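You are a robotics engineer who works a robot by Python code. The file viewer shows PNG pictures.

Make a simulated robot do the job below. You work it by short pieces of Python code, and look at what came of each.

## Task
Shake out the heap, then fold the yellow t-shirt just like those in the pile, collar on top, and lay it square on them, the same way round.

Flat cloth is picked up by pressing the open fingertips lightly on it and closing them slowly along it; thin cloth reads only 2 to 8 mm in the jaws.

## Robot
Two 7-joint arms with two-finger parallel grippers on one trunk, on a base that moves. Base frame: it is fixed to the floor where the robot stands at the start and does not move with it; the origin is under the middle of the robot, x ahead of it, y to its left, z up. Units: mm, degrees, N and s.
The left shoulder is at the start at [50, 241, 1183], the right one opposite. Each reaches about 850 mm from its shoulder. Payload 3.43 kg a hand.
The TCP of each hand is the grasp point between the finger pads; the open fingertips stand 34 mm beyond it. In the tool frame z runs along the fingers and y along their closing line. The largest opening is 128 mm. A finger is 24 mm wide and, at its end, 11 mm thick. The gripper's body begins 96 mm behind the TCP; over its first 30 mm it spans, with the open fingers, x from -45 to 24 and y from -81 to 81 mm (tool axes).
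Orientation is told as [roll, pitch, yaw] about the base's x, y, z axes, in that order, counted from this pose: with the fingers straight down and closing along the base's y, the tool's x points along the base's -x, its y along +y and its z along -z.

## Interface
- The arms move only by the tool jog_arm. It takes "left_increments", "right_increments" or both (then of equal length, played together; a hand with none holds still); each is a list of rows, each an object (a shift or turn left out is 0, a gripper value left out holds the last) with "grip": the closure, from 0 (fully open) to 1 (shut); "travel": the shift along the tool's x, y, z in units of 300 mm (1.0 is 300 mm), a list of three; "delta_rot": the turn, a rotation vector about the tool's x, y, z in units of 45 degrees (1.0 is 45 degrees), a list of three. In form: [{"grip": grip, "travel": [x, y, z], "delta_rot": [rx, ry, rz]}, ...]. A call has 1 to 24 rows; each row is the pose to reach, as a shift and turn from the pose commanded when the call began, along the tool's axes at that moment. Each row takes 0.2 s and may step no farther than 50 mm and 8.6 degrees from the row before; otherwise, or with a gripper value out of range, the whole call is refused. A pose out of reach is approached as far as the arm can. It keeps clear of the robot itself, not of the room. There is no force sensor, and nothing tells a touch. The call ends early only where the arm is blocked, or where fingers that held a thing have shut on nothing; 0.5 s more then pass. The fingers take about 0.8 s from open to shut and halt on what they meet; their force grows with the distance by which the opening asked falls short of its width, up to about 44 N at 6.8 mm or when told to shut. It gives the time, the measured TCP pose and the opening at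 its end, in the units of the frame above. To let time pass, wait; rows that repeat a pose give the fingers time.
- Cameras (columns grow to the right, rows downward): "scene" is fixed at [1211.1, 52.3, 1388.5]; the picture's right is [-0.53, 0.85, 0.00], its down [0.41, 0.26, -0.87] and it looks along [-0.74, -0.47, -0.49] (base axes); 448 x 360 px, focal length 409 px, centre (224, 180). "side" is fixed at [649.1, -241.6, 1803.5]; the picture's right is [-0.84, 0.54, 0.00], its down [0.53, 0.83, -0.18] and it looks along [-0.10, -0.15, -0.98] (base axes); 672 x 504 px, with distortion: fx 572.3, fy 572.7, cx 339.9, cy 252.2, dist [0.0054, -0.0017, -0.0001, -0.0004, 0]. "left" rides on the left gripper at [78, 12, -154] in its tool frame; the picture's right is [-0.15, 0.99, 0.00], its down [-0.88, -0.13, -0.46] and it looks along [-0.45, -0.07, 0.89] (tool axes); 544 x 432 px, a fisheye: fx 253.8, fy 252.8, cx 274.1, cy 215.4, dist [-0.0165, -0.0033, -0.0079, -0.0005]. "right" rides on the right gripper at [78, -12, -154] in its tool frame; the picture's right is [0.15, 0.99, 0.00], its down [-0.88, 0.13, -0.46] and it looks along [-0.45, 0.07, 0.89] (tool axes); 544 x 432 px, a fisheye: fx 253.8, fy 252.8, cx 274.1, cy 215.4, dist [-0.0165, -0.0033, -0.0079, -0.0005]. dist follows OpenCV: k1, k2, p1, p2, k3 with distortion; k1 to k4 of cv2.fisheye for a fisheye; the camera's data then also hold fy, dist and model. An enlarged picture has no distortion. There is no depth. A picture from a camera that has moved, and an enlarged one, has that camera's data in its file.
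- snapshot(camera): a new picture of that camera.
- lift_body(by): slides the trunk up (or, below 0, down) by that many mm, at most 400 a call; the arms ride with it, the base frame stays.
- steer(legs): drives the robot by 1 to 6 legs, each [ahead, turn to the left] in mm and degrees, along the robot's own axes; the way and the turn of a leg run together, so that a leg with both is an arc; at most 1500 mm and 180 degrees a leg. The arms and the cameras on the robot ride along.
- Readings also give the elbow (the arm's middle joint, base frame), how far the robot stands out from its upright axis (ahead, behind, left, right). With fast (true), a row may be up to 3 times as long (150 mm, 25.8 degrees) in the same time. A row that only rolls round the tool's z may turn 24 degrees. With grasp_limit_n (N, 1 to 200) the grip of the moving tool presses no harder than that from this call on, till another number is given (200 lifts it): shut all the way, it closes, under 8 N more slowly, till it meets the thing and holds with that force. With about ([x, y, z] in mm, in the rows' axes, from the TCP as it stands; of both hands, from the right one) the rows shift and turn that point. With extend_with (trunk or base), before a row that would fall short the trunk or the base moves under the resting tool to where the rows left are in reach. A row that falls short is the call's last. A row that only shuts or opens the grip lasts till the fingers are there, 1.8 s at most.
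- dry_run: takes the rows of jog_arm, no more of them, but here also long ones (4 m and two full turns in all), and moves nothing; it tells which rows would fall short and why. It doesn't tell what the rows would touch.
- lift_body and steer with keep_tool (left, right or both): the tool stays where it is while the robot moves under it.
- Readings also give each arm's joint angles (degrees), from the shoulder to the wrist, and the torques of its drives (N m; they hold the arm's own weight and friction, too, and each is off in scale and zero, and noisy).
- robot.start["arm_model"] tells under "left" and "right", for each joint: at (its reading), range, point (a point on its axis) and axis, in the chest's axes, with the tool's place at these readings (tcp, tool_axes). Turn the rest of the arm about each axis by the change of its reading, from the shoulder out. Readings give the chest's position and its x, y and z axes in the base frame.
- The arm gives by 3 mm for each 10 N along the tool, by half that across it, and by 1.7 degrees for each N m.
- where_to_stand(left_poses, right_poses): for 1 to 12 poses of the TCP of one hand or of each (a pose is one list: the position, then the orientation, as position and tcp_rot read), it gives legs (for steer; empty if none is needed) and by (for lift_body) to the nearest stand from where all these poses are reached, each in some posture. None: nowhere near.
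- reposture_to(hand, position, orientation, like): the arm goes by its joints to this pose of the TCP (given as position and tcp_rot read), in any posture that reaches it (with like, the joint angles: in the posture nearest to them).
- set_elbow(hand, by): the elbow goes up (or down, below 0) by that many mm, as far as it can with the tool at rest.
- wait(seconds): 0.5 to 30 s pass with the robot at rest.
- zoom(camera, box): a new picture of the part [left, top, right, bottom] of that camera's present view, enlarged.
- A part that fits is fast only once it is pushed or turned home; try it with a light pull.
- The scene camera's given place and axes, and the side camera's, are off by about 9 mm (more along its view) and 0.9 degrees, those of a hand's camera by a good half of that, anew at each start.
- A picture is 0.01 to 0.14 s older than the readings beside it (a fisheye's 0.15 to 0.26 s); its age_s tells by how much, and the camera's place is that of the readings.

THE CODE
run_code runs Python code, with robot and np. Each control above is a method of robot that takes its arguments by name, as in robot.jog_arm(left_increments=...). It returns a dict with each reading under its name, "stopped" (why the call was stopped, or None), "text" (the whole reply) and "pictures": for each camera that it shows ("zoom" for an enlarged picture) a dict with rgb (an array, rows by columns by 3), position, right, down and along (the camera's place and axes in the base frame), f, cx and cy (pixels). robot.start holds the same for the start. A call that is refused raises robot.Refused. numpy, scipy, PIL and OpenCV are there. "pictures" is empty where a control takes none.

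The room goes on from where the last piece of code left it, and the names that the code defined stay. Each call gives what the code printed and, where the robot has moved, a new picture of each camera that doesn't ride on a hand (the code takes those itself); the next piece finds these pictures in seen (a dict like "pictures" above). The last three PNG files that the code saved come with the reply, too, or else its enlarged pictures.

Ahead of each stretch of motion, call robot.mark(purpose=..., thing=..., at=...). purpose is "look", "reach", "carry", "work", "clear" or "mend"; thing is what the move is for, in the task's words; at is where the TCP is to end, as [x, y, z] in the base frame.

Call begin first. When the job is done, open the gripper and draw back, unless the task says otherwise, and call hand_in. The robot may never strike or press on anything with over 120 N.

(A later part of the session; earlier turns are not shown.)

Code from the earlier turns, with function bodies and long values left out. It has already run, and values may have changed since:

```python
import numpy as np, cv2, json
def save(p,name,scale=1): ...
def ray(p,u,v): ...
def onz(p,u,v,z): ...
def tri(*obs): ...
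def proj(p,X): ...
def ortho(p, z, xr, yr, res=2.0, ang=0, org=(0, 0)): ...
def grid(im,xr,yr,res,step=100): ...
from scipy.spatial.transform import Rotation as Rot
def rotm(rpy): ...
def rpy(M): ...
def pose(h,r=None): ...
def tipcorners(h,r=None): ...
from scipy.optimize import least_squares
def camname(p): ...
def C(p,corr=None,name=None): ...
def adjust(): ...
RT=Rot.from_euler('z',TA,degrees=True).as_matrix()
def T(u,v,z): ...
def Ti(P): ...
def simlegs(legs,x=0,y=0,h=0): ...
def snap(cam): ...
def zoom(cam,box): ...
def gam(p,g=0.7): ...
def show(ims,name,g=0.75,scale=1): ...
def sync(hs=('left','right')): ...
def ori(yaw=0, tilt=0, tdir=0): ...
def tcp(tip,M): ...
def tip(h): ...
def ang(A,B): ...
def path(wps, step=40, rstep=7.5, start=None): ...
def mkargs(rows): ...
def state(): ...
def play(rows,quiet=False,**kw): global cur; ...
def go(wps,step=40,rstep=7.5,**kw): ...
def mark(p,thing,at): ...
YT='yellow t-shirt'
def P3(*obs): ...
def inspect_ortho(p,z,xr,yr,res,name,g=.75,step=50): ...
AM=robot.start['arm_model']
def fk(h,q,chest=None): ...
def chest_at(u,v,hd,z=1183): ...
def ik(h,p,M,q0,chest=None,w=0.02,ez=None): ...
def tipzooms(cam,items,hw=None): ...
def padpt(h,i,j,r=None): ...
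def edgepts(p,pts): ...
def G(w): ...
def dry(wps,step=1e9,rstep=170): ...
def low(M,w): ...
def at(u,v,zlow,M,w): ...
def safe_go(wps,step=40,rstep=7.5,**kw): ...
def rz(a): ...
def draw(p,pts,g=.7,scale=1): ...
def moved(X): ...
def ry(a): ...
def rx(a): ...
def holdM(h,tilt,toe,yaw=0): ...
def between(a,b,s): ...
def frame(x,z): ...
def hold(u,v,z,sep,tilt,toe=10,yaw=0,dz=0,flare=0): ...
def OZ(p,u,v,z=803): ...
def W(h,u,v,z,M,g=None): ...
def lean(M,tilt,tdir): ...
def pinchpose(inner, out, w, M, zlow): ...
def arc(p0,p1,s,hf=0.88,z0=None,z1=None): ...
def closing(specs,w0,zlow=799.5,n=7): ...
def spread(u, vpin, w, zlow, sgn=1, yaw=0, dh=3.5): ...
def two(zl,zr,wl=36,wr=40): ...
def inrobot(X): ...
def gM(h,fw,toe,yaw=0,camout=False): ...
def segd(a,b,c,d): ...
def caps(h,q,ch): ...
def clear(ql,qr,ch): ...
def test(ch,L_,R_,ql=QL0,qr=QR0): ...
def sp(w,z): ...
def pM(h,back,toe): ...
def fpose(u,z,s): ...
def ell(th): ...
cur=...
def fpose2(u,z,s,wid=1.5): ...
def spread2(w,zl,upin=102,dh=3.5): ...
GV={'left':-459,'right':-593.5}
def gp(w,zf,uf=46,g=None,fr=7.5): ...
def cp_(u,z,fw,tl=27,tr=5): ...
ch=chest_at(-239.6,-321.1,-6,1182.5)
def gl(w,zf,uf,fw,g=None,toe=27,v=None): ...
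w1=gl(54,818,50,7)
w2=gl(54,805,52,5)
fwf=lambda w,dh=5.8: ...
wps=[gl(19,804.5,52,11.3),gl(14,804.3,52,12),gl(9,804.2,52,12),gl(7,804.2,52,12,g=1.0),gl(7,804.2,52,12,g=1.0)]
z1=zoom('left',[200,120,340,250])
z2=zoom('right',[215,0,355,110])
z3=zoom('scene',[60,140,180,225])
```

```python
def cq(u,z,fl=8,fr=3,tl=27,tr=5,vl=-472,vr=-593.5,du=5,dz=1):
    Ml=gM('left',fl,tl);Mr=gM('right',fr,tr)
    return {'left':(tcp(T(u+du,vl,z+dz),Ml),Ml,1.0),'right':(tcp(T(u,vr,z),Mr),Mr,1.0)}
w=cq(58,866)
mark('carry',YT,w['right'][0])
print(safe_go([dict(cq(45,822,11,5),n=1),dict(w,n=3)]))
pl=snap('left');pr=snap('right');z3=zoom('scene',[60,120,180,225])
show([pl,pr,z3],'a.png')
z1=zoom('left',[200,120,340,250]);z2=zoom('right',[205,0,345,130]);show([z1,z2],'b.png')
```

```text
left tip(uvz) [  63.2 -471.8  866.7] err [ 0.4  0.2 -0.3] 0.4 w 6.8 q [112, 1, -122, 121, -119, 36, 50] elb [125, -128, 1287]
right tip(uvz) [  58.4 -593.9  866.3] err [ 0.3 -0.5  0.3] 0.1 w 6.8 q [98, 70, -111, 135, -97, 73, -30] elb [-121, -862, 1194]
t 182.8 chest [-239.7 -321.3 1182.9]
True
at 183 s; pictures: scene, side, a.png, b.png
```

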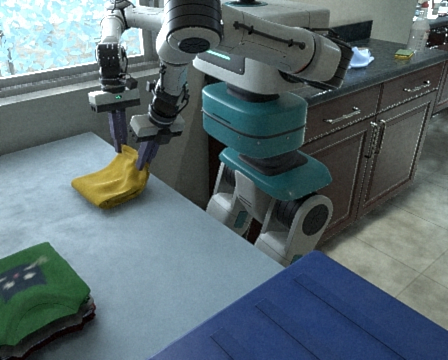

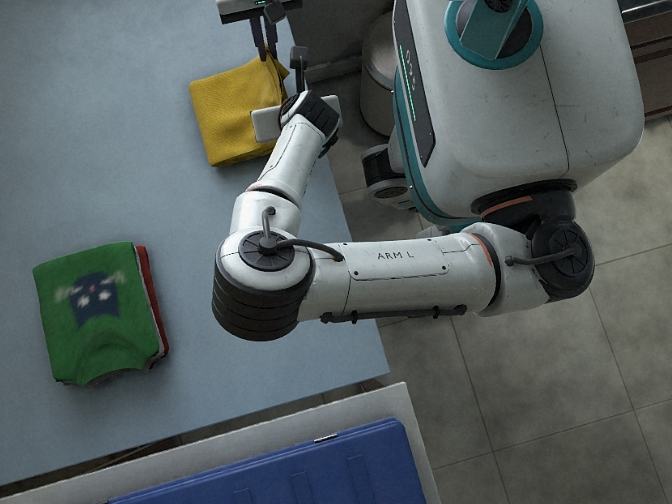

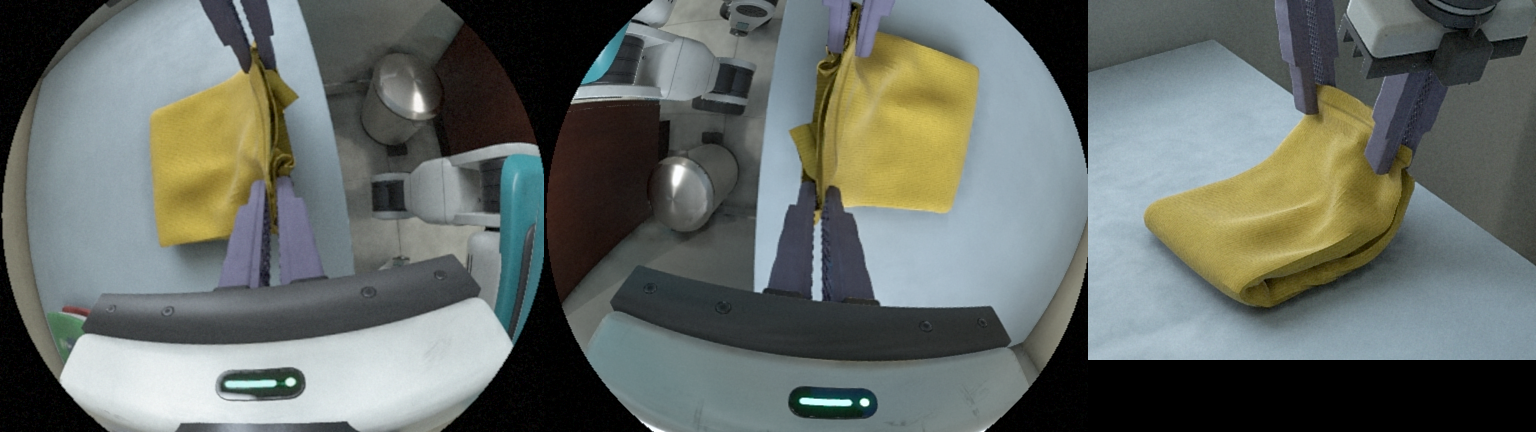

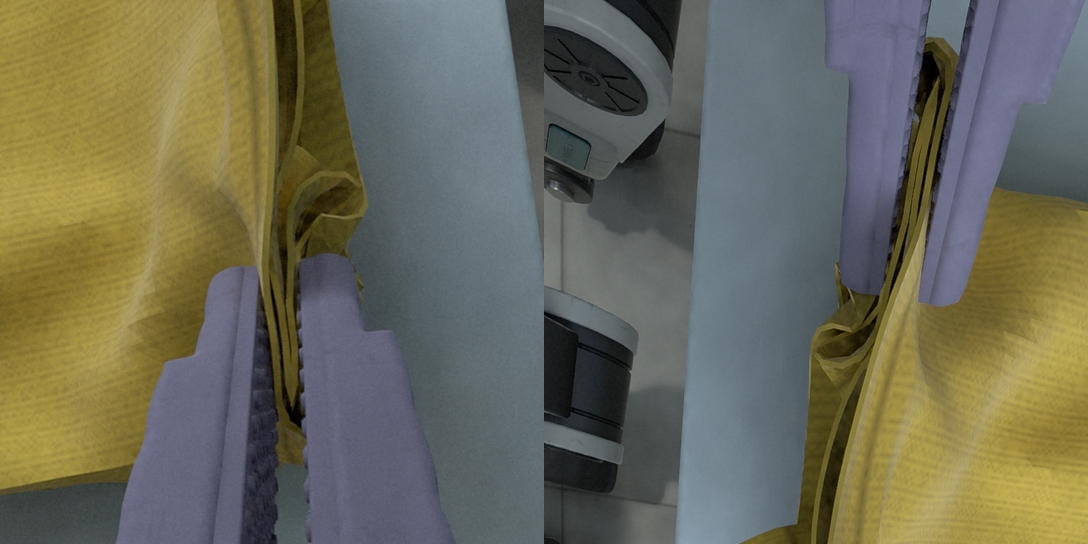

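```python
def pk(u,v,z,yaw,fl,fr,tl,tr,sep=121.5,du=5,dz=1):
    # (u,v): midpoint between the two grips
    c,s=np.cos(np.radians(yaw)),np.sin(np.radians(yaw));f=np.array([c,s]);l=np.array([-s,c])
    a=np.array([u,v])+l*sep/2+f*du/2;b=np.array([u,v])-l*sep/2-f*du/2
    return ((a[0],a[1],z+dz),gM('left',fl,tl,yaw)),((b[0],b[1],z),gM('right',fr,tr,yaw))
def pw(*a,**k):
    L_,R_=pk(*a,**k)
    return {'left':(tcp(T(*L_[0]),L_[1]),L_[1],1.0),'right':(tcp(T(*R_[0]),R_[1]),R_[1],1.0)}
ql=np.array(cur['left_joint angles']);qr=np.array(cur['right_joint angles'])
print('lift')
for a in [(110,-533,930,0,8,3,27,5),(160,-533,985,0,8,3,27,5),(180,-533,1020,0,8,3,27,5),(190,-520,1050,5,8,3,27,5)]:
    print(a,test(ch,*pk(*a),ql,qr))
for cz in (1183,1260,1330):
  ch2=chest_at(-200,-330,38,cz);print('cz',cz)
  for a in [(250,-200,1030,44,5,3,27,5),(350,-280,1050,67,0,0,30,0),(460,-340,1050,90,0,0,33,-5),(460,-340,1050,90,-10,0,40,-12),(460,-300,990,90,-15,-3,36,-8),(460,-230,930,90,-20,-5,38,-10),(460,-165,880,90,-27,-8,40,-12)]:
    print(a,test(ch2,*pk(*a)))
```

```text
lift
(110, -533, 930, 0, 8, 3, 27, 5) ('L', [94, 15, -96, 116, -105, 60, 20], 0, 'R', [98, 65, -96, 126, -86, 83, -35], 0, 'elbv', -852, 'clr', [22.0, 4.0, 4.0])
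(160, -533, 985, 0, 8, 3, 27, 5) ('L', [94, 16, -86, 107, -96, 68, 6], 0, 'R', [96, 57, -83, 113, -82, 93, -39], 0, 'elbv', -834, 'clr', [22.0, 4.0, 4.0])
(180, -533, 1020, 0, 8, 3, 27, 5) ('L', [93, 16, -79, 102, -93, 74, 1], 0, 'R', [95, 53, -76, 107, -81, 100, -41], 0, 'elbv', -822, 'clr', [22.0, 4.0, 4.0])
(190, -520, 1050, 5, 8, 3, 27, 5) ('L', [93, 16, -74, 103, -95, 80, 6], 0, 'R', [94, 47, -70, 101, -81, 106, -45], 0, 'elbv', -803, 'clr', [22.0, 4.0, 4.0])
cz 1183
(250, -200, 1030, 44, 5, 3, 27, 5) ('L', [93, 14, -77, 99, -91, 76, 1], 0, 'R', [95, 54, -74, 107, -80, 102, -41], 0, 'elbv', -558, 'clr', [21.0, 4.0, 4.0])
(350, -280, 1050, 67, 0, 0, 30, 0) ('L', [93, -11, -74, 78, -105, 79, 28], 0, 'R', [95, 54, -72, 85, -89, 112, -87], 0, 'elbv', -560, 'clr', [16.0, 4.0, 4.0])
(460, -340, 1050, 90, 0, 0, 33, -5) ('L', [103, -21, -90, 67, -104, 59, 55], 71, 'R', [95, 50, -70, 60, -103, 109, -134], 0, 'elbv', -535, 'clr', [85.0, 4.0, 4.0])
(460, -340, 1050, 90, -10, 0, 40, -12) ('L', [101, -21, -90, 67, -109, 53, 62], 39, 'R', [95, 55, -73, 72, -104, 104, -128], 0, 'elbv', -562, 'clr', [68.0, 4.0, 4.0])
(460, -300, 990, 90, -15, -3, 36, -8) ('L', [92, -21, -90, 60, -105, 53, 53], 15, 'R', [95, 47, -84, 64, -100, 98, -127], 0, 'elbv', -518, 'clr', [44.0, 4.0, 4.0])
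(460, -230, 930, 90, -20, -5, 38, -10) ('L', [94, -14, -107, 61, -91, 36, 50], 0, 'R', [95, 35, -98, 54, -95, 87, -123], 0, 'elbv', -451, 'clr', [33.0, 4.0, 4.0])
(460, -165, 880, 90, -27, -8, 40, -12) ('L', [93, -9, -122, 60, -60, 18, 27], 0, 'R', [94, 15, -120, 32, -78, 77, -126], 0, 'elbv', -351, 'clr', [41.0, 4.0, 4.0])
cz 1260
(250, -200, 1030, 44, 5, 3, 27, 5) ('L', [78, 14, -75, 101, -104, 77, -1], 0, 'R', [71, 53, -59, 111, -94, 103, -42], 0, 'elbv', -558, 'clr', [21.0, 4.0, 4.0])
(350, -280, 1050, 67, 0, 0, 30, 0) ('L', [78, -11, -73, 81, -119, 80, 27], 0, 'R', [72, 53, -53, 90, -102, 112, -88], 0, 'elbv', -559, 'clr', [16.0, 4.0, 4.0])
(460, -340, 1050, 90, 0, 0, 33, -5) ('L', [89, -21, -90, 69, -118, 59, 57], 70, 'R', [74, 49, -48, 66, -117, 109, -135], 0, 'elbv', -535, 'clr', [83.0, 4.0, 4.0])
(460, -340, 1050, 90, -10, 0, 40, -12) ('L', [86, -21, -90, 68, -123, 54, 63], 39, 'R', [72, 54, -50, 77, -117, 104, -128], 0, 'elbv', -561, 'clr', [68.0, 4.0, 4.0])
(460, -300, 990, 90, -15, -3, 36, -8) ('L', [80, -21, -90, 59, -118, 51, 53], 16, 'R', [75, 46, -63, 66, -115, 98, -128], 0, 'elbv', -517, 'clr', [45.0, 4.0, 4.0])
(460, -230, 930, 90, -20, -5, 38, -10) ('L', [79, -15, -101, 55, -106, 36, 47], 0, 'R', [78, 33, -77, 53, -113, 87, -124], 0, 'elbv', -448, 'clr', [33.0, 4.0, 4.0])
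(460, -165, 880, 90, -27, -8, 40, -12) ('L', [79, -10, -116, 50, -69, 18, 21], 0, 'R', [80, 11, -99, 20, -97, 75, -130], 0, 'elbv', -332, 'clr', [41.0, 4.0, 4.0])
cz 1330
(250, -200, 1030, 44, 5, 3, 27, 5) ('L', [65, 13, -73, 100, -116, 77, -5], 0, 'R', [52, 49, -47, 111, -108, 103, -46], 0, 'elbv', -557, 'clr', [21.0, 4.0, 4.0])
(350, -280, 1050, 67, 0, 0, 30, 0) ('L', [64, -12, -72, 81, -131, 79, 22], 0, 'R', [53, 48, -36, 91, -116, 113, -92], 0, 'elbv', -551, 'clr', [16.0, 4.0, 4.0])
(460, -340, 1050, 90, 0, 0, 33, -5) ('L', [77, -21, -90, 67, -131, 58, 56], 71, 'R', [58, 42, -28, 67, -133, 108, -139], 0, 'elbv', -520, 'clr', [85.0, 4.0, 4.0])
(460, -340, 1050, 90, -10, 0, 40, -12) ('L', [74, -21, -90, 66, -135, 52, 62], 40, 'R', [54, 47, -31, 78, -131, 104, -133], 0, 'elbv', -549, 'clr', [69.0, 4.0, 4.0])
(460, -300, 990, 90, -15, -3, 36, -8) ('L', [69, -21, -90, 56, -127, 47, 51], 20, 'R', [59, 40, -43, 64, -131, 97, -132], 0, 'elbv', -502, 'clr', [50.0, 4.0, 4.0])
(460, -230, 930, 90, -20, -5, 38, -10) ('L', [64, -18, -91, 45, -117, 36, 36], 0, 'R', [64, 27, -56, 46, -132, 86, -129], 0, 'elbv', -430, 'clr', [33.0, 4.0, 4.0])
(460, -165, 880, 90, -27, -8, 40, -12) ('L', [63, -15, -102, 31, -71, 23, 0], 0, 'R', [73, 5, -104, 8, -92, 66, -135], 10, 'elbv', -312, 'clr', [41.0, 4.0, 4.0])
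at 183 s; pictures: none, as the robot has not moved
```

```python
import time
def arm_opt(h,tp,yaw,fw0,toe0,q0,ch,wf=.15,wt=.3):
    rg=np.array(AM[h]['range']);lo=rg[:,0]+8;hi=rg[:,1]-8;lo[3]=18
    def f(x):
        q=x[:7];M=gM(h,x[7],x[8],yaw);P,MM,pts=fk(h,q,ch)
        return np.concatenate([P-tcp(T(*tp),M),np.degrees(Rot.from_matrix(M.T@MM).as_rotvec())*4,0.01*(q-q0),3*np.maximum(0,lo-q),3*np.maximum(0,q-hi),[wf*(x[7]-fw0),wt*(x[8]-toe0),0.02*(pts[3][2]-1220)]])
    o=least_squares(f,np.r_[q0,fw0,toe0],max_nfev=40)
    return o.x,np.linalg.norm(o.fun[:6])+np.linalg.norm(o.fun[13:27])
arc=[(460,-342,1045),(460,-270,975),(460,-165,878)]
t0=time.time()
for st in [(-200,-330,38),(-200,-321,30),(-190,-310,30),(-185,-310,22),(-170,-310,22),(-170,-310,15)]:
    c2=chest_at(*st,1183);print(st)
    a0=np.array([93,-9,-100,60,-90,40,40.]);b0=np.array([95,40,-85,60,-100,95,-125.])
    for p in arc:
        L_,R_=pk(*p,90,0,0,0,0)
        xl,el=arm_opt('left',L_[0],90,-25,33,a0,c2);xr,er=arm_opt('right',R_[0],90,-15,-5,b0,c2)
        print('  ',p,'L',xl.round().astype(int).tolist(),round(el),'R',xr.round().astype(int).tolist(),round(er),'clr',np.round(clear(xl[:7],xr[:7],c2)).tolist())
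print(time.time()-t0)
print(cur['text'])
```

```text
(-200, -330, 38)
   (460, -342, 1045) L [92, -15, -92, 63, -84, 30, 56, -48, 40] 1 R [106, 42, -97, 54, -96, 107, -134, -14, -5] 0 clr [75.0, 3.0, 4.0]
   (460, -270, 975) L [93, -15, -98, 57, -81, 39, 43, -30, 35] 0 R [98, 29, -97, 41, -97, 101, -132, -15, -5] 0 clr [37.0, 4.0, 4.0]
   (460, -165, 878) L [96, -15, -127, 50, -40, 28, 12, -24, 33] 0 R [91, 10, -121, 18, -70, 80, -136, -6, -8] 0 clr [31.0, 4.0, 4.0]
(-200, -321, 30)
   (460, -342, 1045) L [98, -15, -89, 61, -92, 50, 58, -30, 34] 0 R [102, 25, -90, 37, -102, 107, -142, -14, -5] 0 clr [31.0, 3.0, 1.0]
   (460, -270, 975) L [98, -8, -102, 65, -86, 42, 53, -25, 33] 0 R [96, 10, -96, 18, -98, 98, -144, -13, -6] 0 clr [23.0, 4.0, 4.0]
   (460, -165, 878) L [97, -2, -124, 64, -60, 24, 31, -24, 33] 0 R [91, 4, -120, 18, -68, 74, -137, 0, -11] 0 clr [38.0, 3.0, 4.0]
(-190, -310, 30)
   (460, -342, 1045) L [98, -15, -89, 63, -94, 50, 61, -30, 34] 0 R [103, 30, -92, 46, -99, 107, -138, -14, -5] 0 clr [34.0, 4.0, 4.0]
   (460, -270, 975) L [98, -8, -101, 68, -89, 42, 57, -25, 33] 0 R [97, 16, -97, 31, -97, 99, -138, -14, -5] 0 clr [22.0, 4.0, 4.0]
   (460, -165, 878) L [98, -1, -123, 68, -67, 23, 38, -25, 33] 0 R [91, 4, -121, 18, -69, 77, -137, -3, -9] 0 clr [39.0, 4.0, 4.0]
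(-185, -310, 22)
   (460, -342, 1045) L [97, -6, -86, 72, -102, 58, 69, -25, 33] 0 R [99, 10, -79, 24, -113, 107, -149, -14, -6] 0 clr [5.0, 3.0, 1.0]
   (460, -270, 975) L [98, 4, -100, 80, -99, 45, 68, -25, 33] 0 R [96, 3, -94, 18, -97, 94, -144, -10, -8] 0 clr [26.0, 4.0, 4.0]
   (460, -165, 878) L [98, 12, -121, 80, -88, 23, 57, -25, 33] 0 R [90, -3, -120, 18, -66, 70, -138, 4, -12] 0 clr [33.0, 3.0, 4.0]
(-170, -310, 22)
   (460, -342, 1045) L [97, -5, -86, 77, -104, 59, 72, -25, 33] 0 R [101, 16, -88, 36, -102, 107, -141, -14, -5] 0 clr [22.0, 4.0, 4.0]
   (460, -270, 975) L [98, 6, -100, 85, -101, 45, 72, -25, 33] 0 R [96, 1, -95, 18, -97, 97, -143, -13, -6] 0 clr [23.0, 4.0, 4.0]
   (460, -165, 878) L [98, 15, -121, 85, -94, 24, 63, -25, 33] 0 R [91, -4, -120, 18, -68, 73, -136, 1, -11] 0 clr [37.0, 3.0, 4.0]
(-170, -310, 15)
   (460, -342, 1045) L [97, 5, -86, 85, -107, 62, 78, -25, 33] 0 R [99, 0, -73, 18, -118, 104, -151, -12, -7] 0 clr [6.0, 3.0, 1.0]
   (460, -270, 975) L [98, 16, -100, 93, -107, 48, 79, -25, 33] 0 R [96, -4, -92, 18, -96, 91, -144, -6, -10] 0 clr [32.0, 4.0, 4.0]
   (460, -165, 878) L [99, 25, -120, 93, -106, 26, 74, -25, 33] 0 R [90, -10, -120, 18, -64, 65, -138, 8, -14] 0 clr [30.0, 3.0, 4.0]
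1.0927684307098389
t: 182.8
left_position: [509.2, -630.7, 896.7]
left_tcp_rot: [-8.7, 26.8, 68.1]
left_width: 6.8
left_joint angles: [111.5, 1.1, -122.4, 120.8, -118.7, 35.5, 50.3]
left_joint torques: [14.74, 2.2, 6.98, -0.58, -0.2, 0.06, -0.1]
left_elbow: [672.0, -338.0, 1287.0]
right_position: [464.0, -763.9, 900.1]
right_tcp_rot: [3.1, 5.1, -107.4]
right_width: 6.8
right_joint angles: [98.4, 69.7, -110.6, 135.4, -97.2, 73.1, -30.3]
right_joint torques: [8.25, 0.04, 4.67, 0.68, -0.05, -0.23, 0.04]
right_elbow: [214.0, -962.0, 1194.0]
left joints allow a turn about the tool's z of: [80.0, -190.0]
right joints allow a turn about the tool's z of: [200.0, -140.0]
trunk travel left (down, up): [-353.0, 48.0]
robot x, y, heading: [265.4, -414.3, -23.7]
stands out: [410.0, 280.0, 300.0, 590.0]
chest position: [265.6, -411.2, 1182.9]
chest axes: [[0.9154, -0.4025, 0.0], [0.4025, 0.9154, 0.0001], [-0.0001, -0.0001, 1.0]]
at 183 s; pictures: none, as the robot has not moved
```

```python
wps=[pw(105,-533,925,0,6,2,27,5),pw(160,-533,985,0,3,0,27,5),pw(185,-533,1045,0,0,-2,27,5)]
mark('carry',YT,wps[-1]['right'][0])
print(safe_go(wps,step=28))
pl=snap('left');pr=snap('right');z3=zoom('scene',[30,60,200,210])
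show([pl,pr,z3],'a.png')
```

```text
left tip(uvz) [ 187.9 -472.1 1045.8] err [ 0.6  0.2 -0.2] 0.4 w 6.8 q [117, 14, -104, 92, -58, 56, -13] elb [115, -59, 1315]
right tip(uvz) [ 183.1 -594.1 1045.1] err [ 0.7 -0.4  0.1] 0.1 w 6.7 q [114, 49, -99, 98, -68, 95, -46] elb [-37, -806, 1270]
t 185.3 chest [-239.6 -321.2 1182.2]
True
at 186 s; pictures: scene, side, a.png
```

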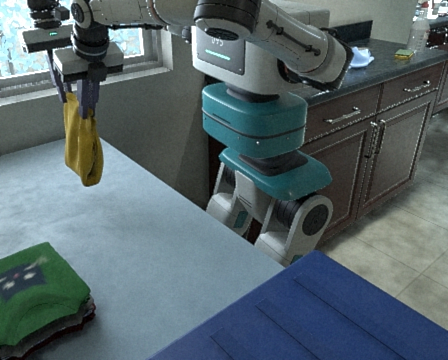

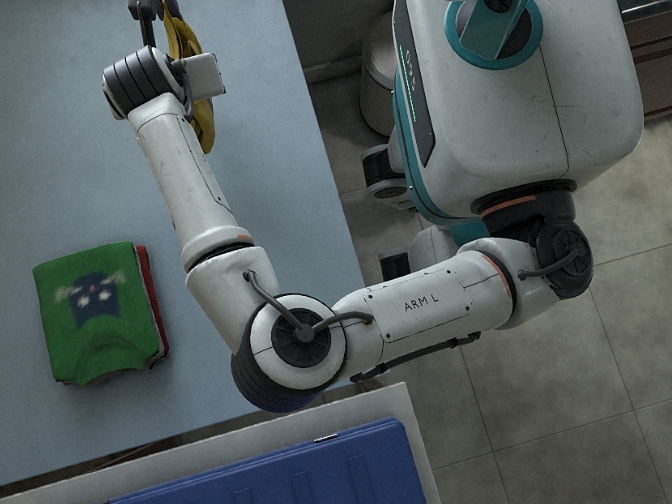

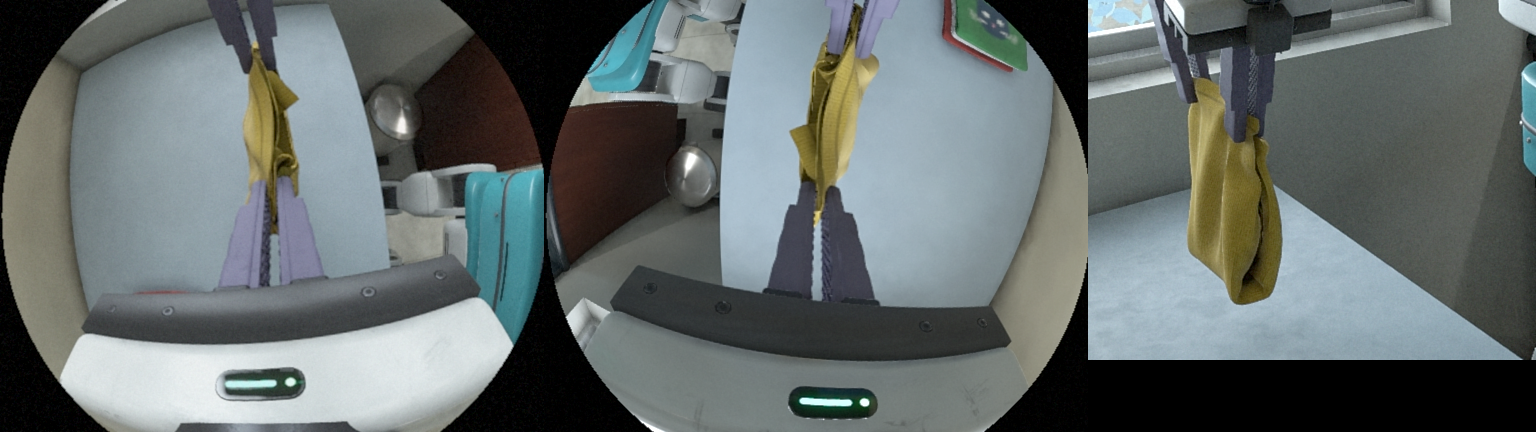

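```python
def ray_v(p,x,y,v):
    a=OZ(p,x,y,800);b=OZ(p,x,y,1000);s=(v-a[1])/(b[1]-a[1]);return a+(b-a)*s
print('bottom left',ray_v(z3,152,304,-440),'bottom right',ray_v(z3,104,254,-608))
pile0=zoom('side',[15,225,195,405]);pileS0=zoom('scene',[0,235,125,360])
i0=inspect_ortho(pile0,853,(330,570),(-370,-90),0.4,None,step=20)
show([i0,gam(pileS0,.75)],'a.png')
mark('carry',YT,T(277,-211,1079))
cur=robot.steer(legs=[[50,38]]);print(cur['stopped'],cur['robot x, y, heading']);sync();state()
```

```text
bottom left [ 232.9 -440.   886.3] bottom right [ 218.8 -608.   869.3]
None [316.9, -419.6, 14.6]
left tip(uvz) [ 237.4 -164.4 1045.4] err [0. 0. 0.] 0.0 w 6.7 q [117, 14, -104, 92, -58, 56, -13] elb [-75, 115, 1316]
right tip(uvz) [ 309.3 -264.  1044.4] err [0. 0. 0.] 0.0 w 6.7 q [114, 49, -99, 98, -68, 95, -46] elb [266, -567, 1269]
t 188.8 chest [-191.6 -310.3 1182.2]
at 189 s; pictures: scene, side, a.png
```

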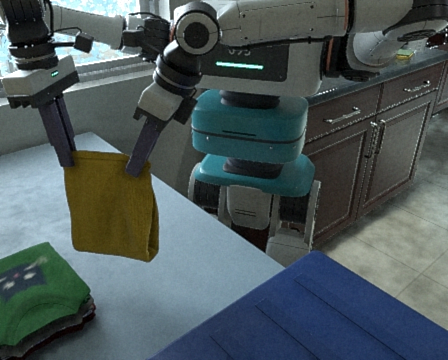

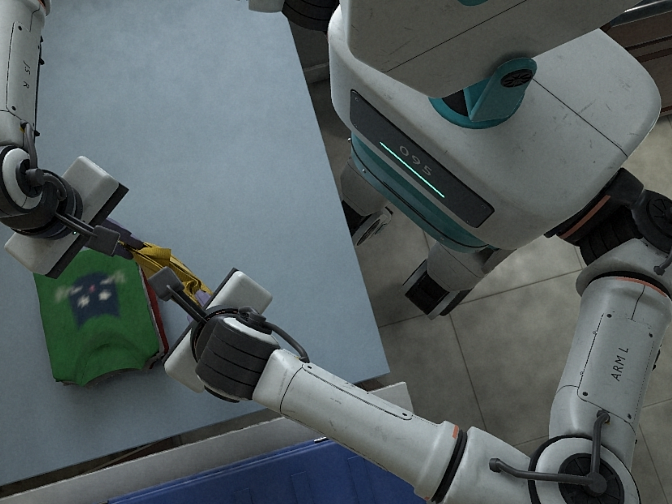

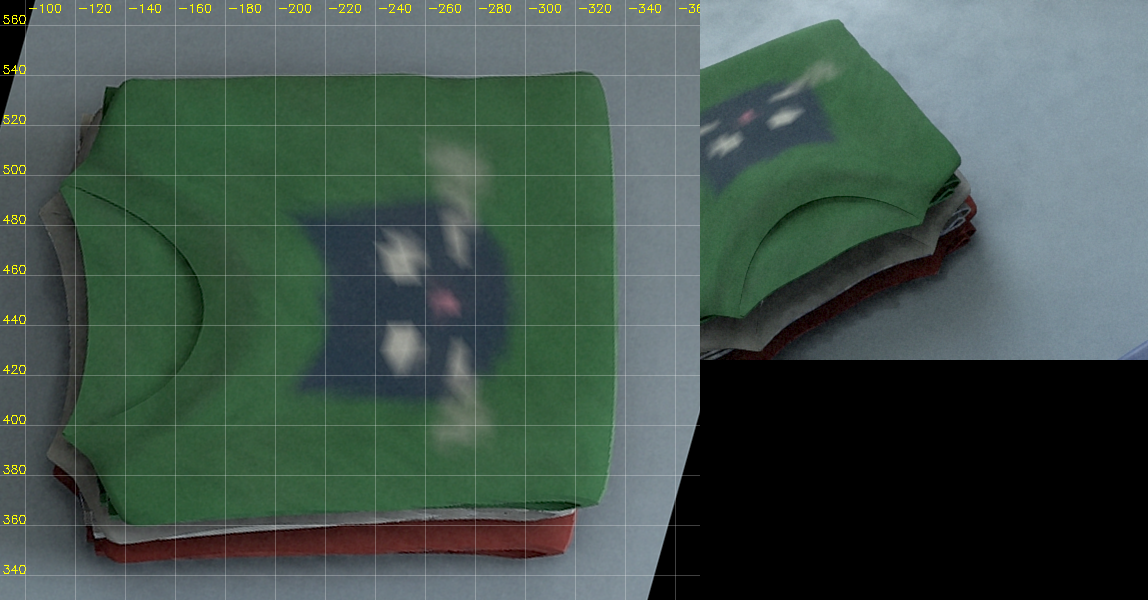

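```python
state()
z3=zoom('scene',[30,120,210,280]);z4=zoom('side',[80,190,250,340]);pl=snap('left');pr=snap('right')
show([z3,z4],'a.png',scale=1.3);show([pl,pr],'b.png',scale=1.3)
print(Ti(C(z4)['position']),Ti(C(z3)['position']))
```

```text
left tip(uvz) [ 237.4 -164.4 1045.4] err [0. 0. 0.] 0.0 w 6.7 q [117, 14, -104, 92, -58, 56, -13] elb [-75, 115, 1316]
right tip(uvz) [ 309.3 -264.  1044.4] err [0. 0. 0.] 0.0 w 6.7 q [114, 49, -99, 98, -68, 95, -46] elb [266, -567, 1269]
t 188.8 chest [-191.6 -310.3 1182.2]
[  68.9  -40.5 1808.8] [ 517.7  412.3 1386.7]
at 189 s; pictures: a.png, b.png
```

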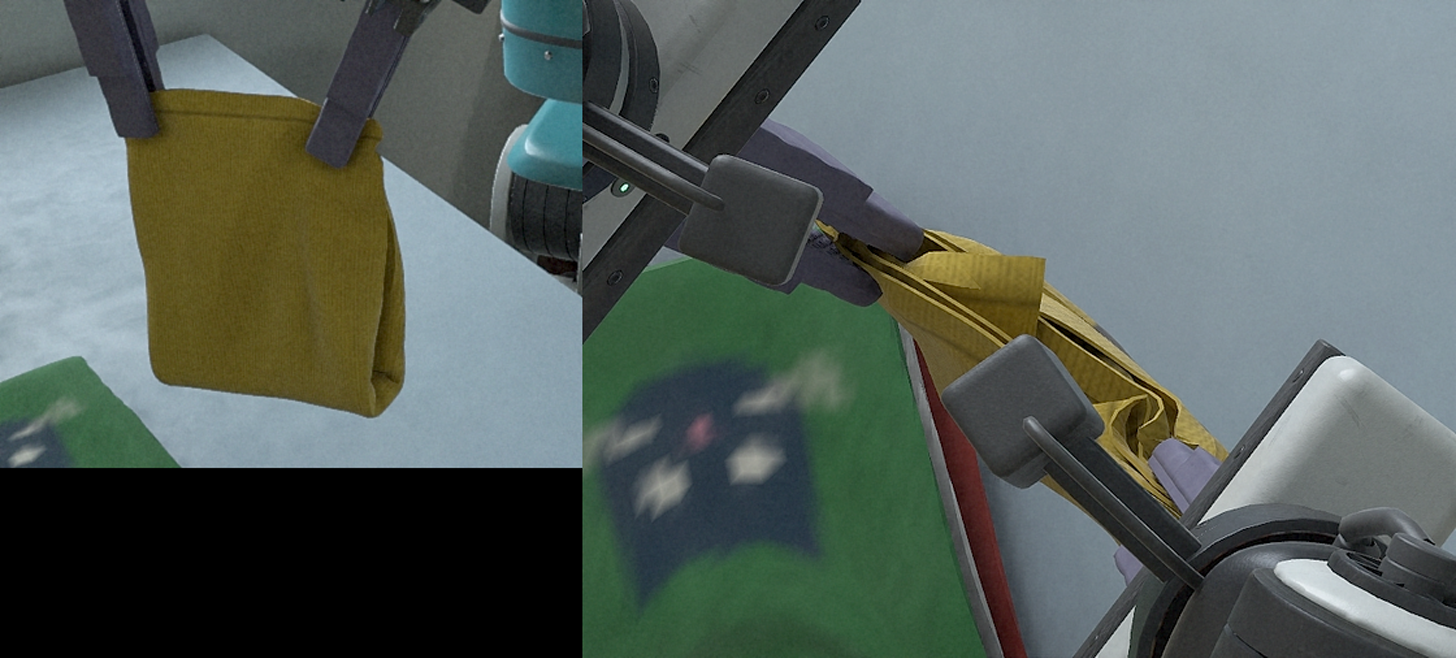

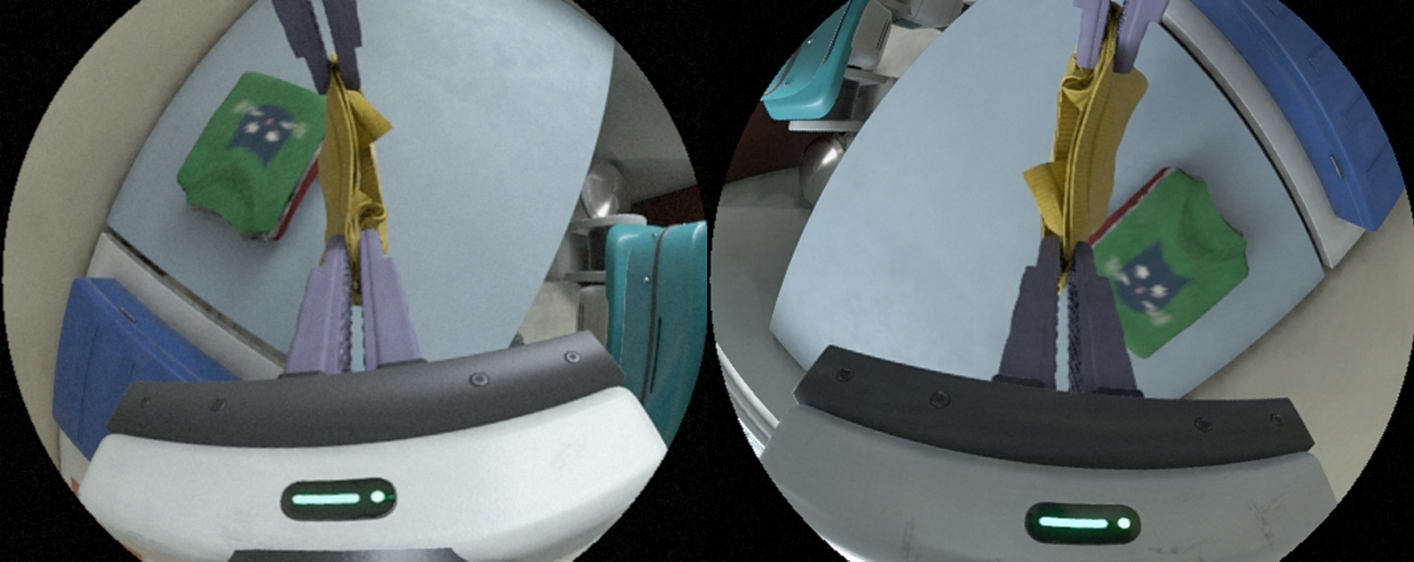

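```python
def on_plane(p,x,y,yaw,off=0):
    m=(tip('left')+tip('right'))/2;f=np.array([np.cos(np.radians(yaw)),np.sin(np.radians(yaw)),0]);l=np.array([-f[1],f[0],0])
    a=OZ(p,x,y,800);b=OZ(p,x,y,1000);s=(off-(a-m)@f)/((b-a)@f);X=a+(b-a)*s
    return np.round([(X-m)@l,X[2]-m[2]],1)
for nm,(x,y) in dict(botR=(160,383),botRside=(149,345),midR=(135,230),topR=(127,140),botL=(372,417),Lhem=(372,370),Lfront=(404,370),topL=(381,125)).items():
    print(nm,[on_plane(z3,x/1.3,y/1.3,38.3,o).tolist() for o in(-10,0,10)])
wps=[pw(365,-285,1052,64,-12,-6,30,1),pw(460,-335,1056,90,-30,-13,35,-5)]
t=dry(wps,40,7.5)
c2=chest_at(-191.6,-310.3,32.3,1182)
ql=np.array(cur['left_joint angles']);qr=np.array(cur['right_joint angles'])
for a in [(320,-250,1050,51,-6,-4,29,3),(365,-285,1052,64,-12,-6,30,1),(415,-310,1054,77,-21,-9,33,-2),(460,-335,1056,90,-30,-13,35,-5),(460,-335,1056,90,-35,-15,37,-5)]:
    print(a,test(c2,*pk(*a),ql,qr))
```

```text
botR [[-98.7, -214.0], [-91.2, -204.6], [-83.8, -195.2]]
botRside [[-100.4, -180.1], [-92.9, -171.3], [-85.4, -162.5]]
midR [[-90.7, -83.3], [-83.4, -76.1], [-76.1, -68.9]]
topR [[-81.9, -15.0], [-74.7, -8.9], [-67.6, -2.9]]
botL [[61.1, -217.4], [65.9, -207.9], [70.6, -198.4]]
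Lhem [[65.3, -175.2], [69.9, -166.4], [74.6, -157.7]]
Lfront [[88.3, -171.4], [92.5, -162.7], [96.8, -154.0]]
topL [[89.4, 13.7], [93.7, 19.3], [97.9, 24.9]]
every row is in reach
(320, -250, 1050, 51, -6, -4, 29, 3) ('L', [93, 5, -75, 84, -87, 76, 10], 0, 'R', [97, 46, -75, 85, -82, 113, -67], 0, 'elbv', -546, 'clr', [22.0, 4.0, 4.0])
(365, -285, 1052, 64, -12, -6, 30, 1) ('L', [93, -4, -75, 76, -92, 73, 25], 0, 'R', [101, 44, -83, 73, -86, 113, -92], 0, 'elbv', -534, 'clr', [23.0, 4.0, 4.0])
(415, -310, 1054, 77, -21, -9, 33, -2) ('L', [93, -10, -78, 69, -94, 64, 40], 0, 'R', [102, 38, -85, 58, -94, 113, -116], 0, 'elbv', -502, 'clr', [32.0, 4.0, 4.0])
(460, -335, 1056, 90, -30, -13, 35, -5) ('L', [94, -18, -81, 61, -100, 55, 59], 0, 'R', [99, 33, -78, 47, -109, 113, -139], 0, 'elbv', -472, 'clr', [37.0, 3.0, 1.0])
(460, -335, 1056, 90, -35, -15, 37, -5) ('L', [94, -14, -84, 66, -99, 48, 64], 0, 'R', [100, 31, -81, 46, -109, 113, -139], 0, 'elbv', -465, 'clr', [43.0, 3.0, 1.0])
at 189 s; pictures: scene, side
```

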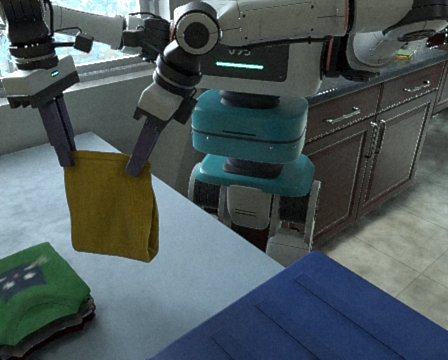

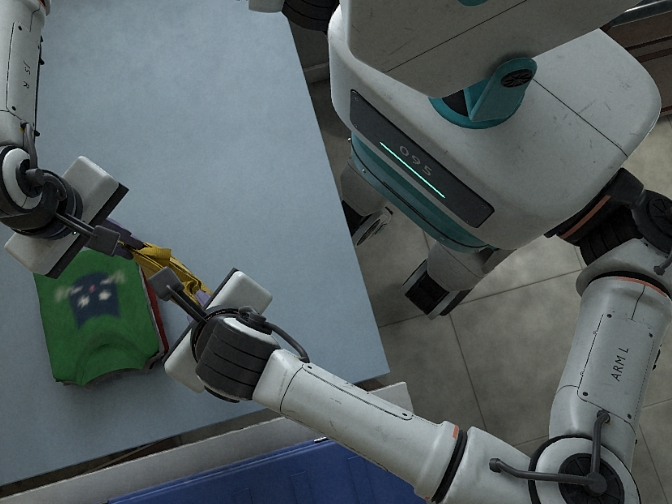

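```python
wps=[pw(365,-285,1052,64,-12,-6,30,1),pw(461,-335,1052,90,-32,-15,36,-5)]
mark('carry',YT,wps[-1]['right'][0])
print(safe_go(wps,step=28,rstep=5))
pl=snap('left');pr=snap('right');ps=snap('side');pc=snap('scene')
show([pl,pr],'b.png',scale=1.3)
```

```text
left tip(uvz) [ 399.9 -333.2 1052.7] err [-0.3 -0.7 -0.2] 0.3 w 6.5 q [102, -16, -94, 64, -88, 43, 62] elb [20, -13, 1240]
right tip(uvz) [ 521.3 -338.4 1051.3] err [-0.3 -1.  -0.6] 0.3 w 6.3 q [108, 31, -104, 45, -90, 105, -138] elb [278, -468, 1266]
t 193.5 chest [-191.4 -310.5 1183.1]
True
at 195 s; pictures: scene, side, b.png
```

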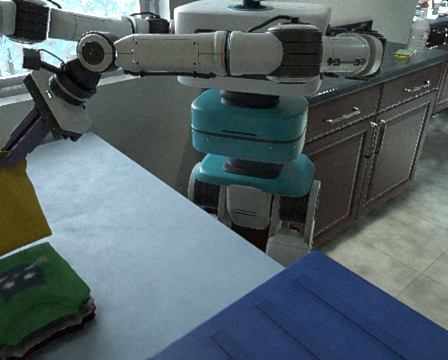

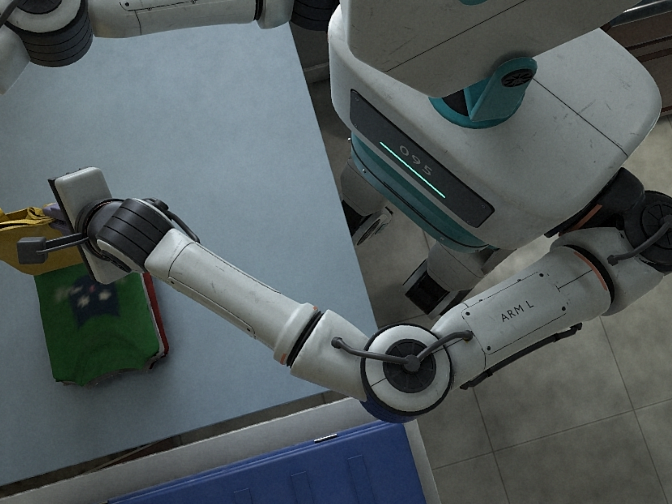

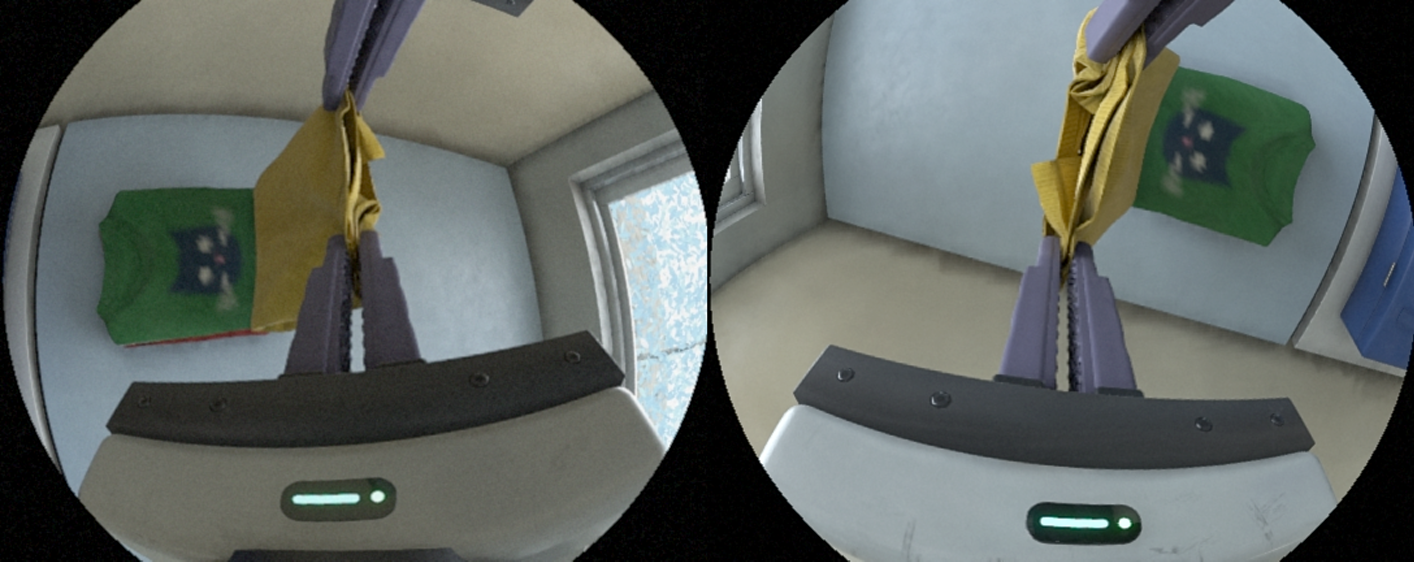

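```python
zl=zoom('left',[150,110,290,280]);zr=zoom('right',[270,20,410,190]);zs=zoom('side',[0,180,130,310]);zc=zoom('scene',[0,170,100,290])
show([zl,zr],'a.png');show([zs,zc],'b.png')
print([z['rgb'].shape for z in(zl,zr,zs,zc)])
```

```text
[(544, 544, 3), (544, 544, 3), (506, 672, 3), (360, 448, 3)]
at 195 s; pictures: a.png, b.png
```

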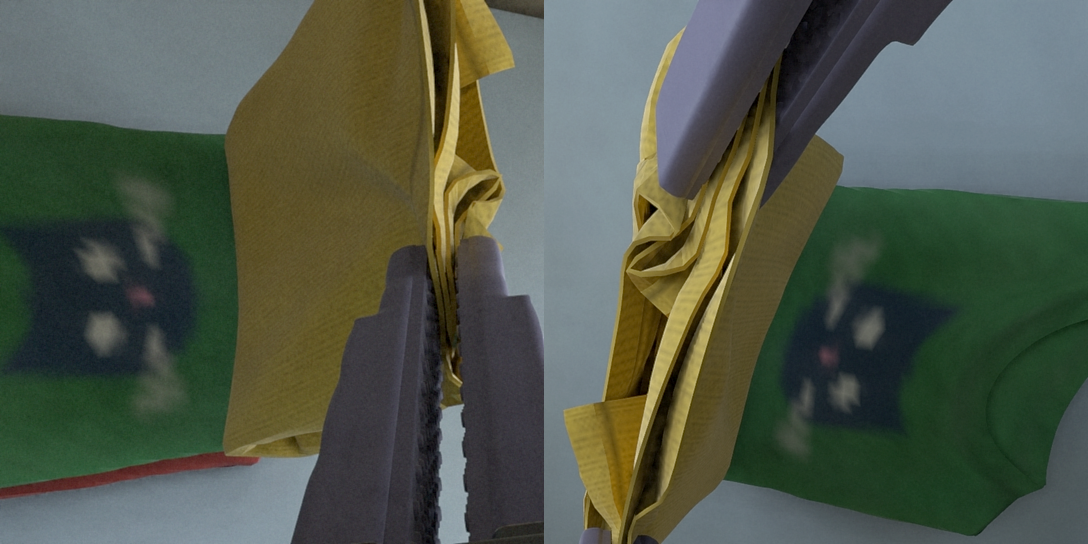

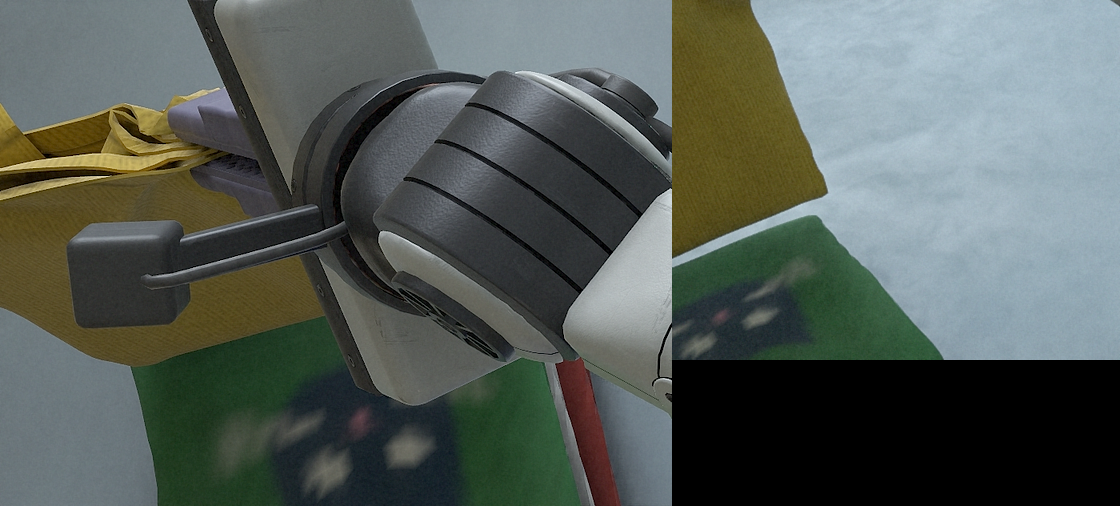

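```python
print('near corner',P3((zl,224,452),(zr,843-544,157),(zc,828-672,192)))
print('near corner l/r',P3((zl,224,452),(zr,843-544,157)))
print('far corner',P3((zl,226,135),(zr,722-544,483),(zs,110,362)))
for z in (872,880,888):
    print(z,'L',OZ(zl,224,452,z),OZ(zl,237,300,z),OZ(zl,226,135,z),'R',OZ(zr,299,157,z),OZ(zr,225,320,z),OZ(zr,178,483,z),'S',OZ(zs,110,362,z),OZ(zs,300,324,z),'C',OZ(zc,156,192,z),OZ(zc,0,256,z))
```

```text
near corner (array([ 364. , -294. ,  896.1]), array([3.1, 2.4, 1.1]))
near corner l/r (array([ 365.1, -293.7,  905.2]), array([2.3, 2.3]))
far corner (array([ 528.3, -309.1,  889.1]), array([4.6, 1.6, 3.7]))
872 L [ 368.1 -297.2  872. ] [ 443.  -308.9  872. ] [ 532.4 -310.1  872. ] R [ 356.9 -294.6  872. ] [ 433.3 -308.2  872. ] [ 535.  -308.8  872. ] S [ 539.9 -317.1  872. ] [ 458.4 -311.5  872. ] C [ 355.6 -327.6  872. ] [ 455.8 -325.1  872. ]
880 L [ 367.7 -295.9  880. ] [ 440.9 -307.4  880. ] [ 528.2 -308.5  880. ] R [ 358.6 -294.8  880. ] [ 433.2 -308.1  880. ] [ 532.6 -308.7  880. ] S [ 535.9 -314.8  880. ] [ 455.1 -309.2  880. ] C [ 358.1 -316.1  880. ] [ 456.8 -313.7  880. ]
888 L [ 367.3 -294.6  888. ] [ 438.9 -305.8  888. ] [ 524.1 -306.9  888. ] R [ 360.2 -295.   888. ] [ 433.1 -308.   888. ] [ 530.2 -308.6  888. ] S [ 531.9 -312.4  888. ] [ 451.8 -306.9  888. ] C [ 360.7 -304.6  888. ] [ 457.7 -302.2  888. ]
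at 195 s; pictures: none, as the robot has not moved
```

```python
lay=[(468,-350,1032,90,-42,-22,38,-6),(468,-333,1021,90,-42,-22,38,-6),(467,-300,1015,90,-41,-21,38,-7),(465,-260,996,90.5,-40,-19,38,-8),(463,-220,960,91,-38,-15,38,-10),(461,-190,918,91.5,-36,-11,38,-11),(460,-168,884,91.5,-34,-8,39,-12)]
ql=np.array(cur['left_joint angles']);qr=np.array(cur['right_joint angles'])
for a in lay: print(a,test(c2,*pk(*a),ql,qr))
t=dry([pw(*a) for a in lay],40,7.5)
```

```text
(468, -350, 1032, 90, -42, -22, 38, -6) ('L', [94, -14, -93, 66, -94, 34, 67], 0, 'R', [97, 29, -82, 44, -115, 113, -141], 0, 'elbv', -454, 'clr', [37.0, 3.0, 1.0])
(468, -333, 1021, 90, -42, -22, 38, -6) ('L', [94, -11, -95, 67, -92, 32, 65], 0, 'R', [95, 26, -79, 41, -118, 113, -141], 0, 'elbv', -436, 'clr', [37.0, 3.0, 1.0])
(467, -300, 1015, 90, -41, -21, 38, -7) ('L', [94, -7, -96, 69, -90, 32, 62], 0, 'R', [95, 21, -80, 36, -118, 110, -140], 0, 'elbv', -408, 'clr', [40.0, 3.0, 1.0])
(465, -260, 996, 90.5, -40, -19, 38, -8) ('L', [94, -2, -100, 72, -87, 29, 58], 0, 'R', [95, 15, -84, 30, -114, 105, -139], 0, 'elbv', -378, 'clr', [49.0, 4.0, 4.0])
(463, -220, 960, 91, -38, -15, 38, -10) ('L', [94, 1, -106, 73, -83, 24, 53], 0, 'R', [94, 13, -94, 30, -102, 96, -134], 0, 'elbv', -368, 'clr', [49.0, 4.0, 4.0])
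(461, -190, 918, 91.5, -36, -11, 38, -11) ('L', [94, 1, -114, 72, -77, 18, 49], 0, 'R', [94, 11, -108, 30, -89, 86, -131], 0, 'elbv', -359, 'clr', [49.0, 3.0, 4.0])
(460, -168, 884, 91.5, -34, -8, 39, -12) ('L', [94, 1, -121, 71, -73, 12, 46], 0, 'R', [94, 9, -120, 29, -77, 78, -130], 0, 'elbv', -347, 'clr', [48.0, 3.0, 4.0])
every row is in reach
at 195 s; pictures: scene, side
```

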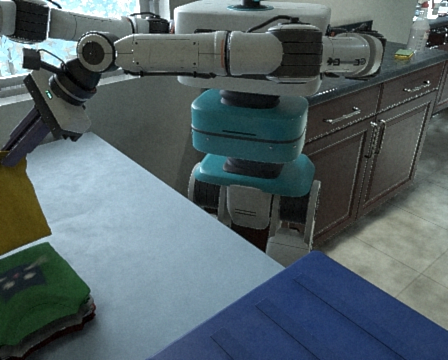

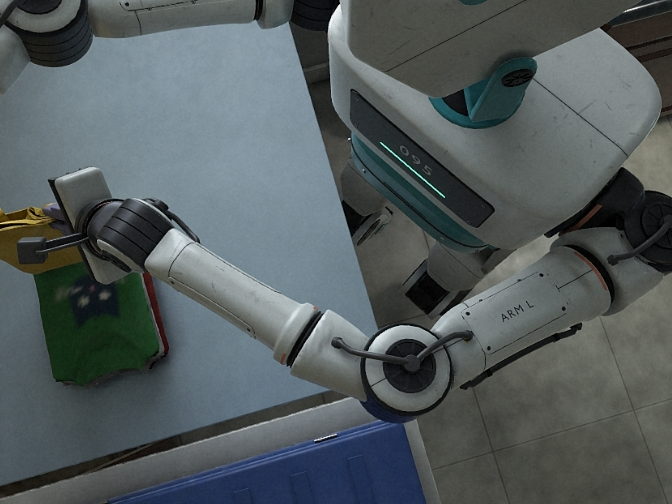

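```python
mark('carry',YT,pw(*lay[-1])['right'][0])
print(safe_go([dict(pw(*lay[0]),n=3)],step=28,rstep=5))
zl=zoom('left',[130,110,290,280]);zr=zoom('right',[270,20,410,190]);zs=zoom('side',[0,180,130,310]);zc=zoom('scene',[0,190,100,290])
show([zl,zr],'a.png');show([zs,zc],'b.png')
```

```text
left tip(uvz) [ 407.  -348.6 1032.8] err [-0.3 -1.2 -0.1] 0.3 w 6.5 q [95, -14, -95, 66, -92, 33, 68] elb [22, -1, 1209]
right tip(uvz) [ 527.3 -353.3 1031.4] err [-1.3 -0.8 -0.6] 0.2 w 6.3 q [106, 29, -108, 44, -93, 105, -138] elb [279, -456, 1256]
t 196.2 chest [-191.4 -310.6 1183.1]
True
at 197 s; pictures: scene, side, a.png, b.png
```

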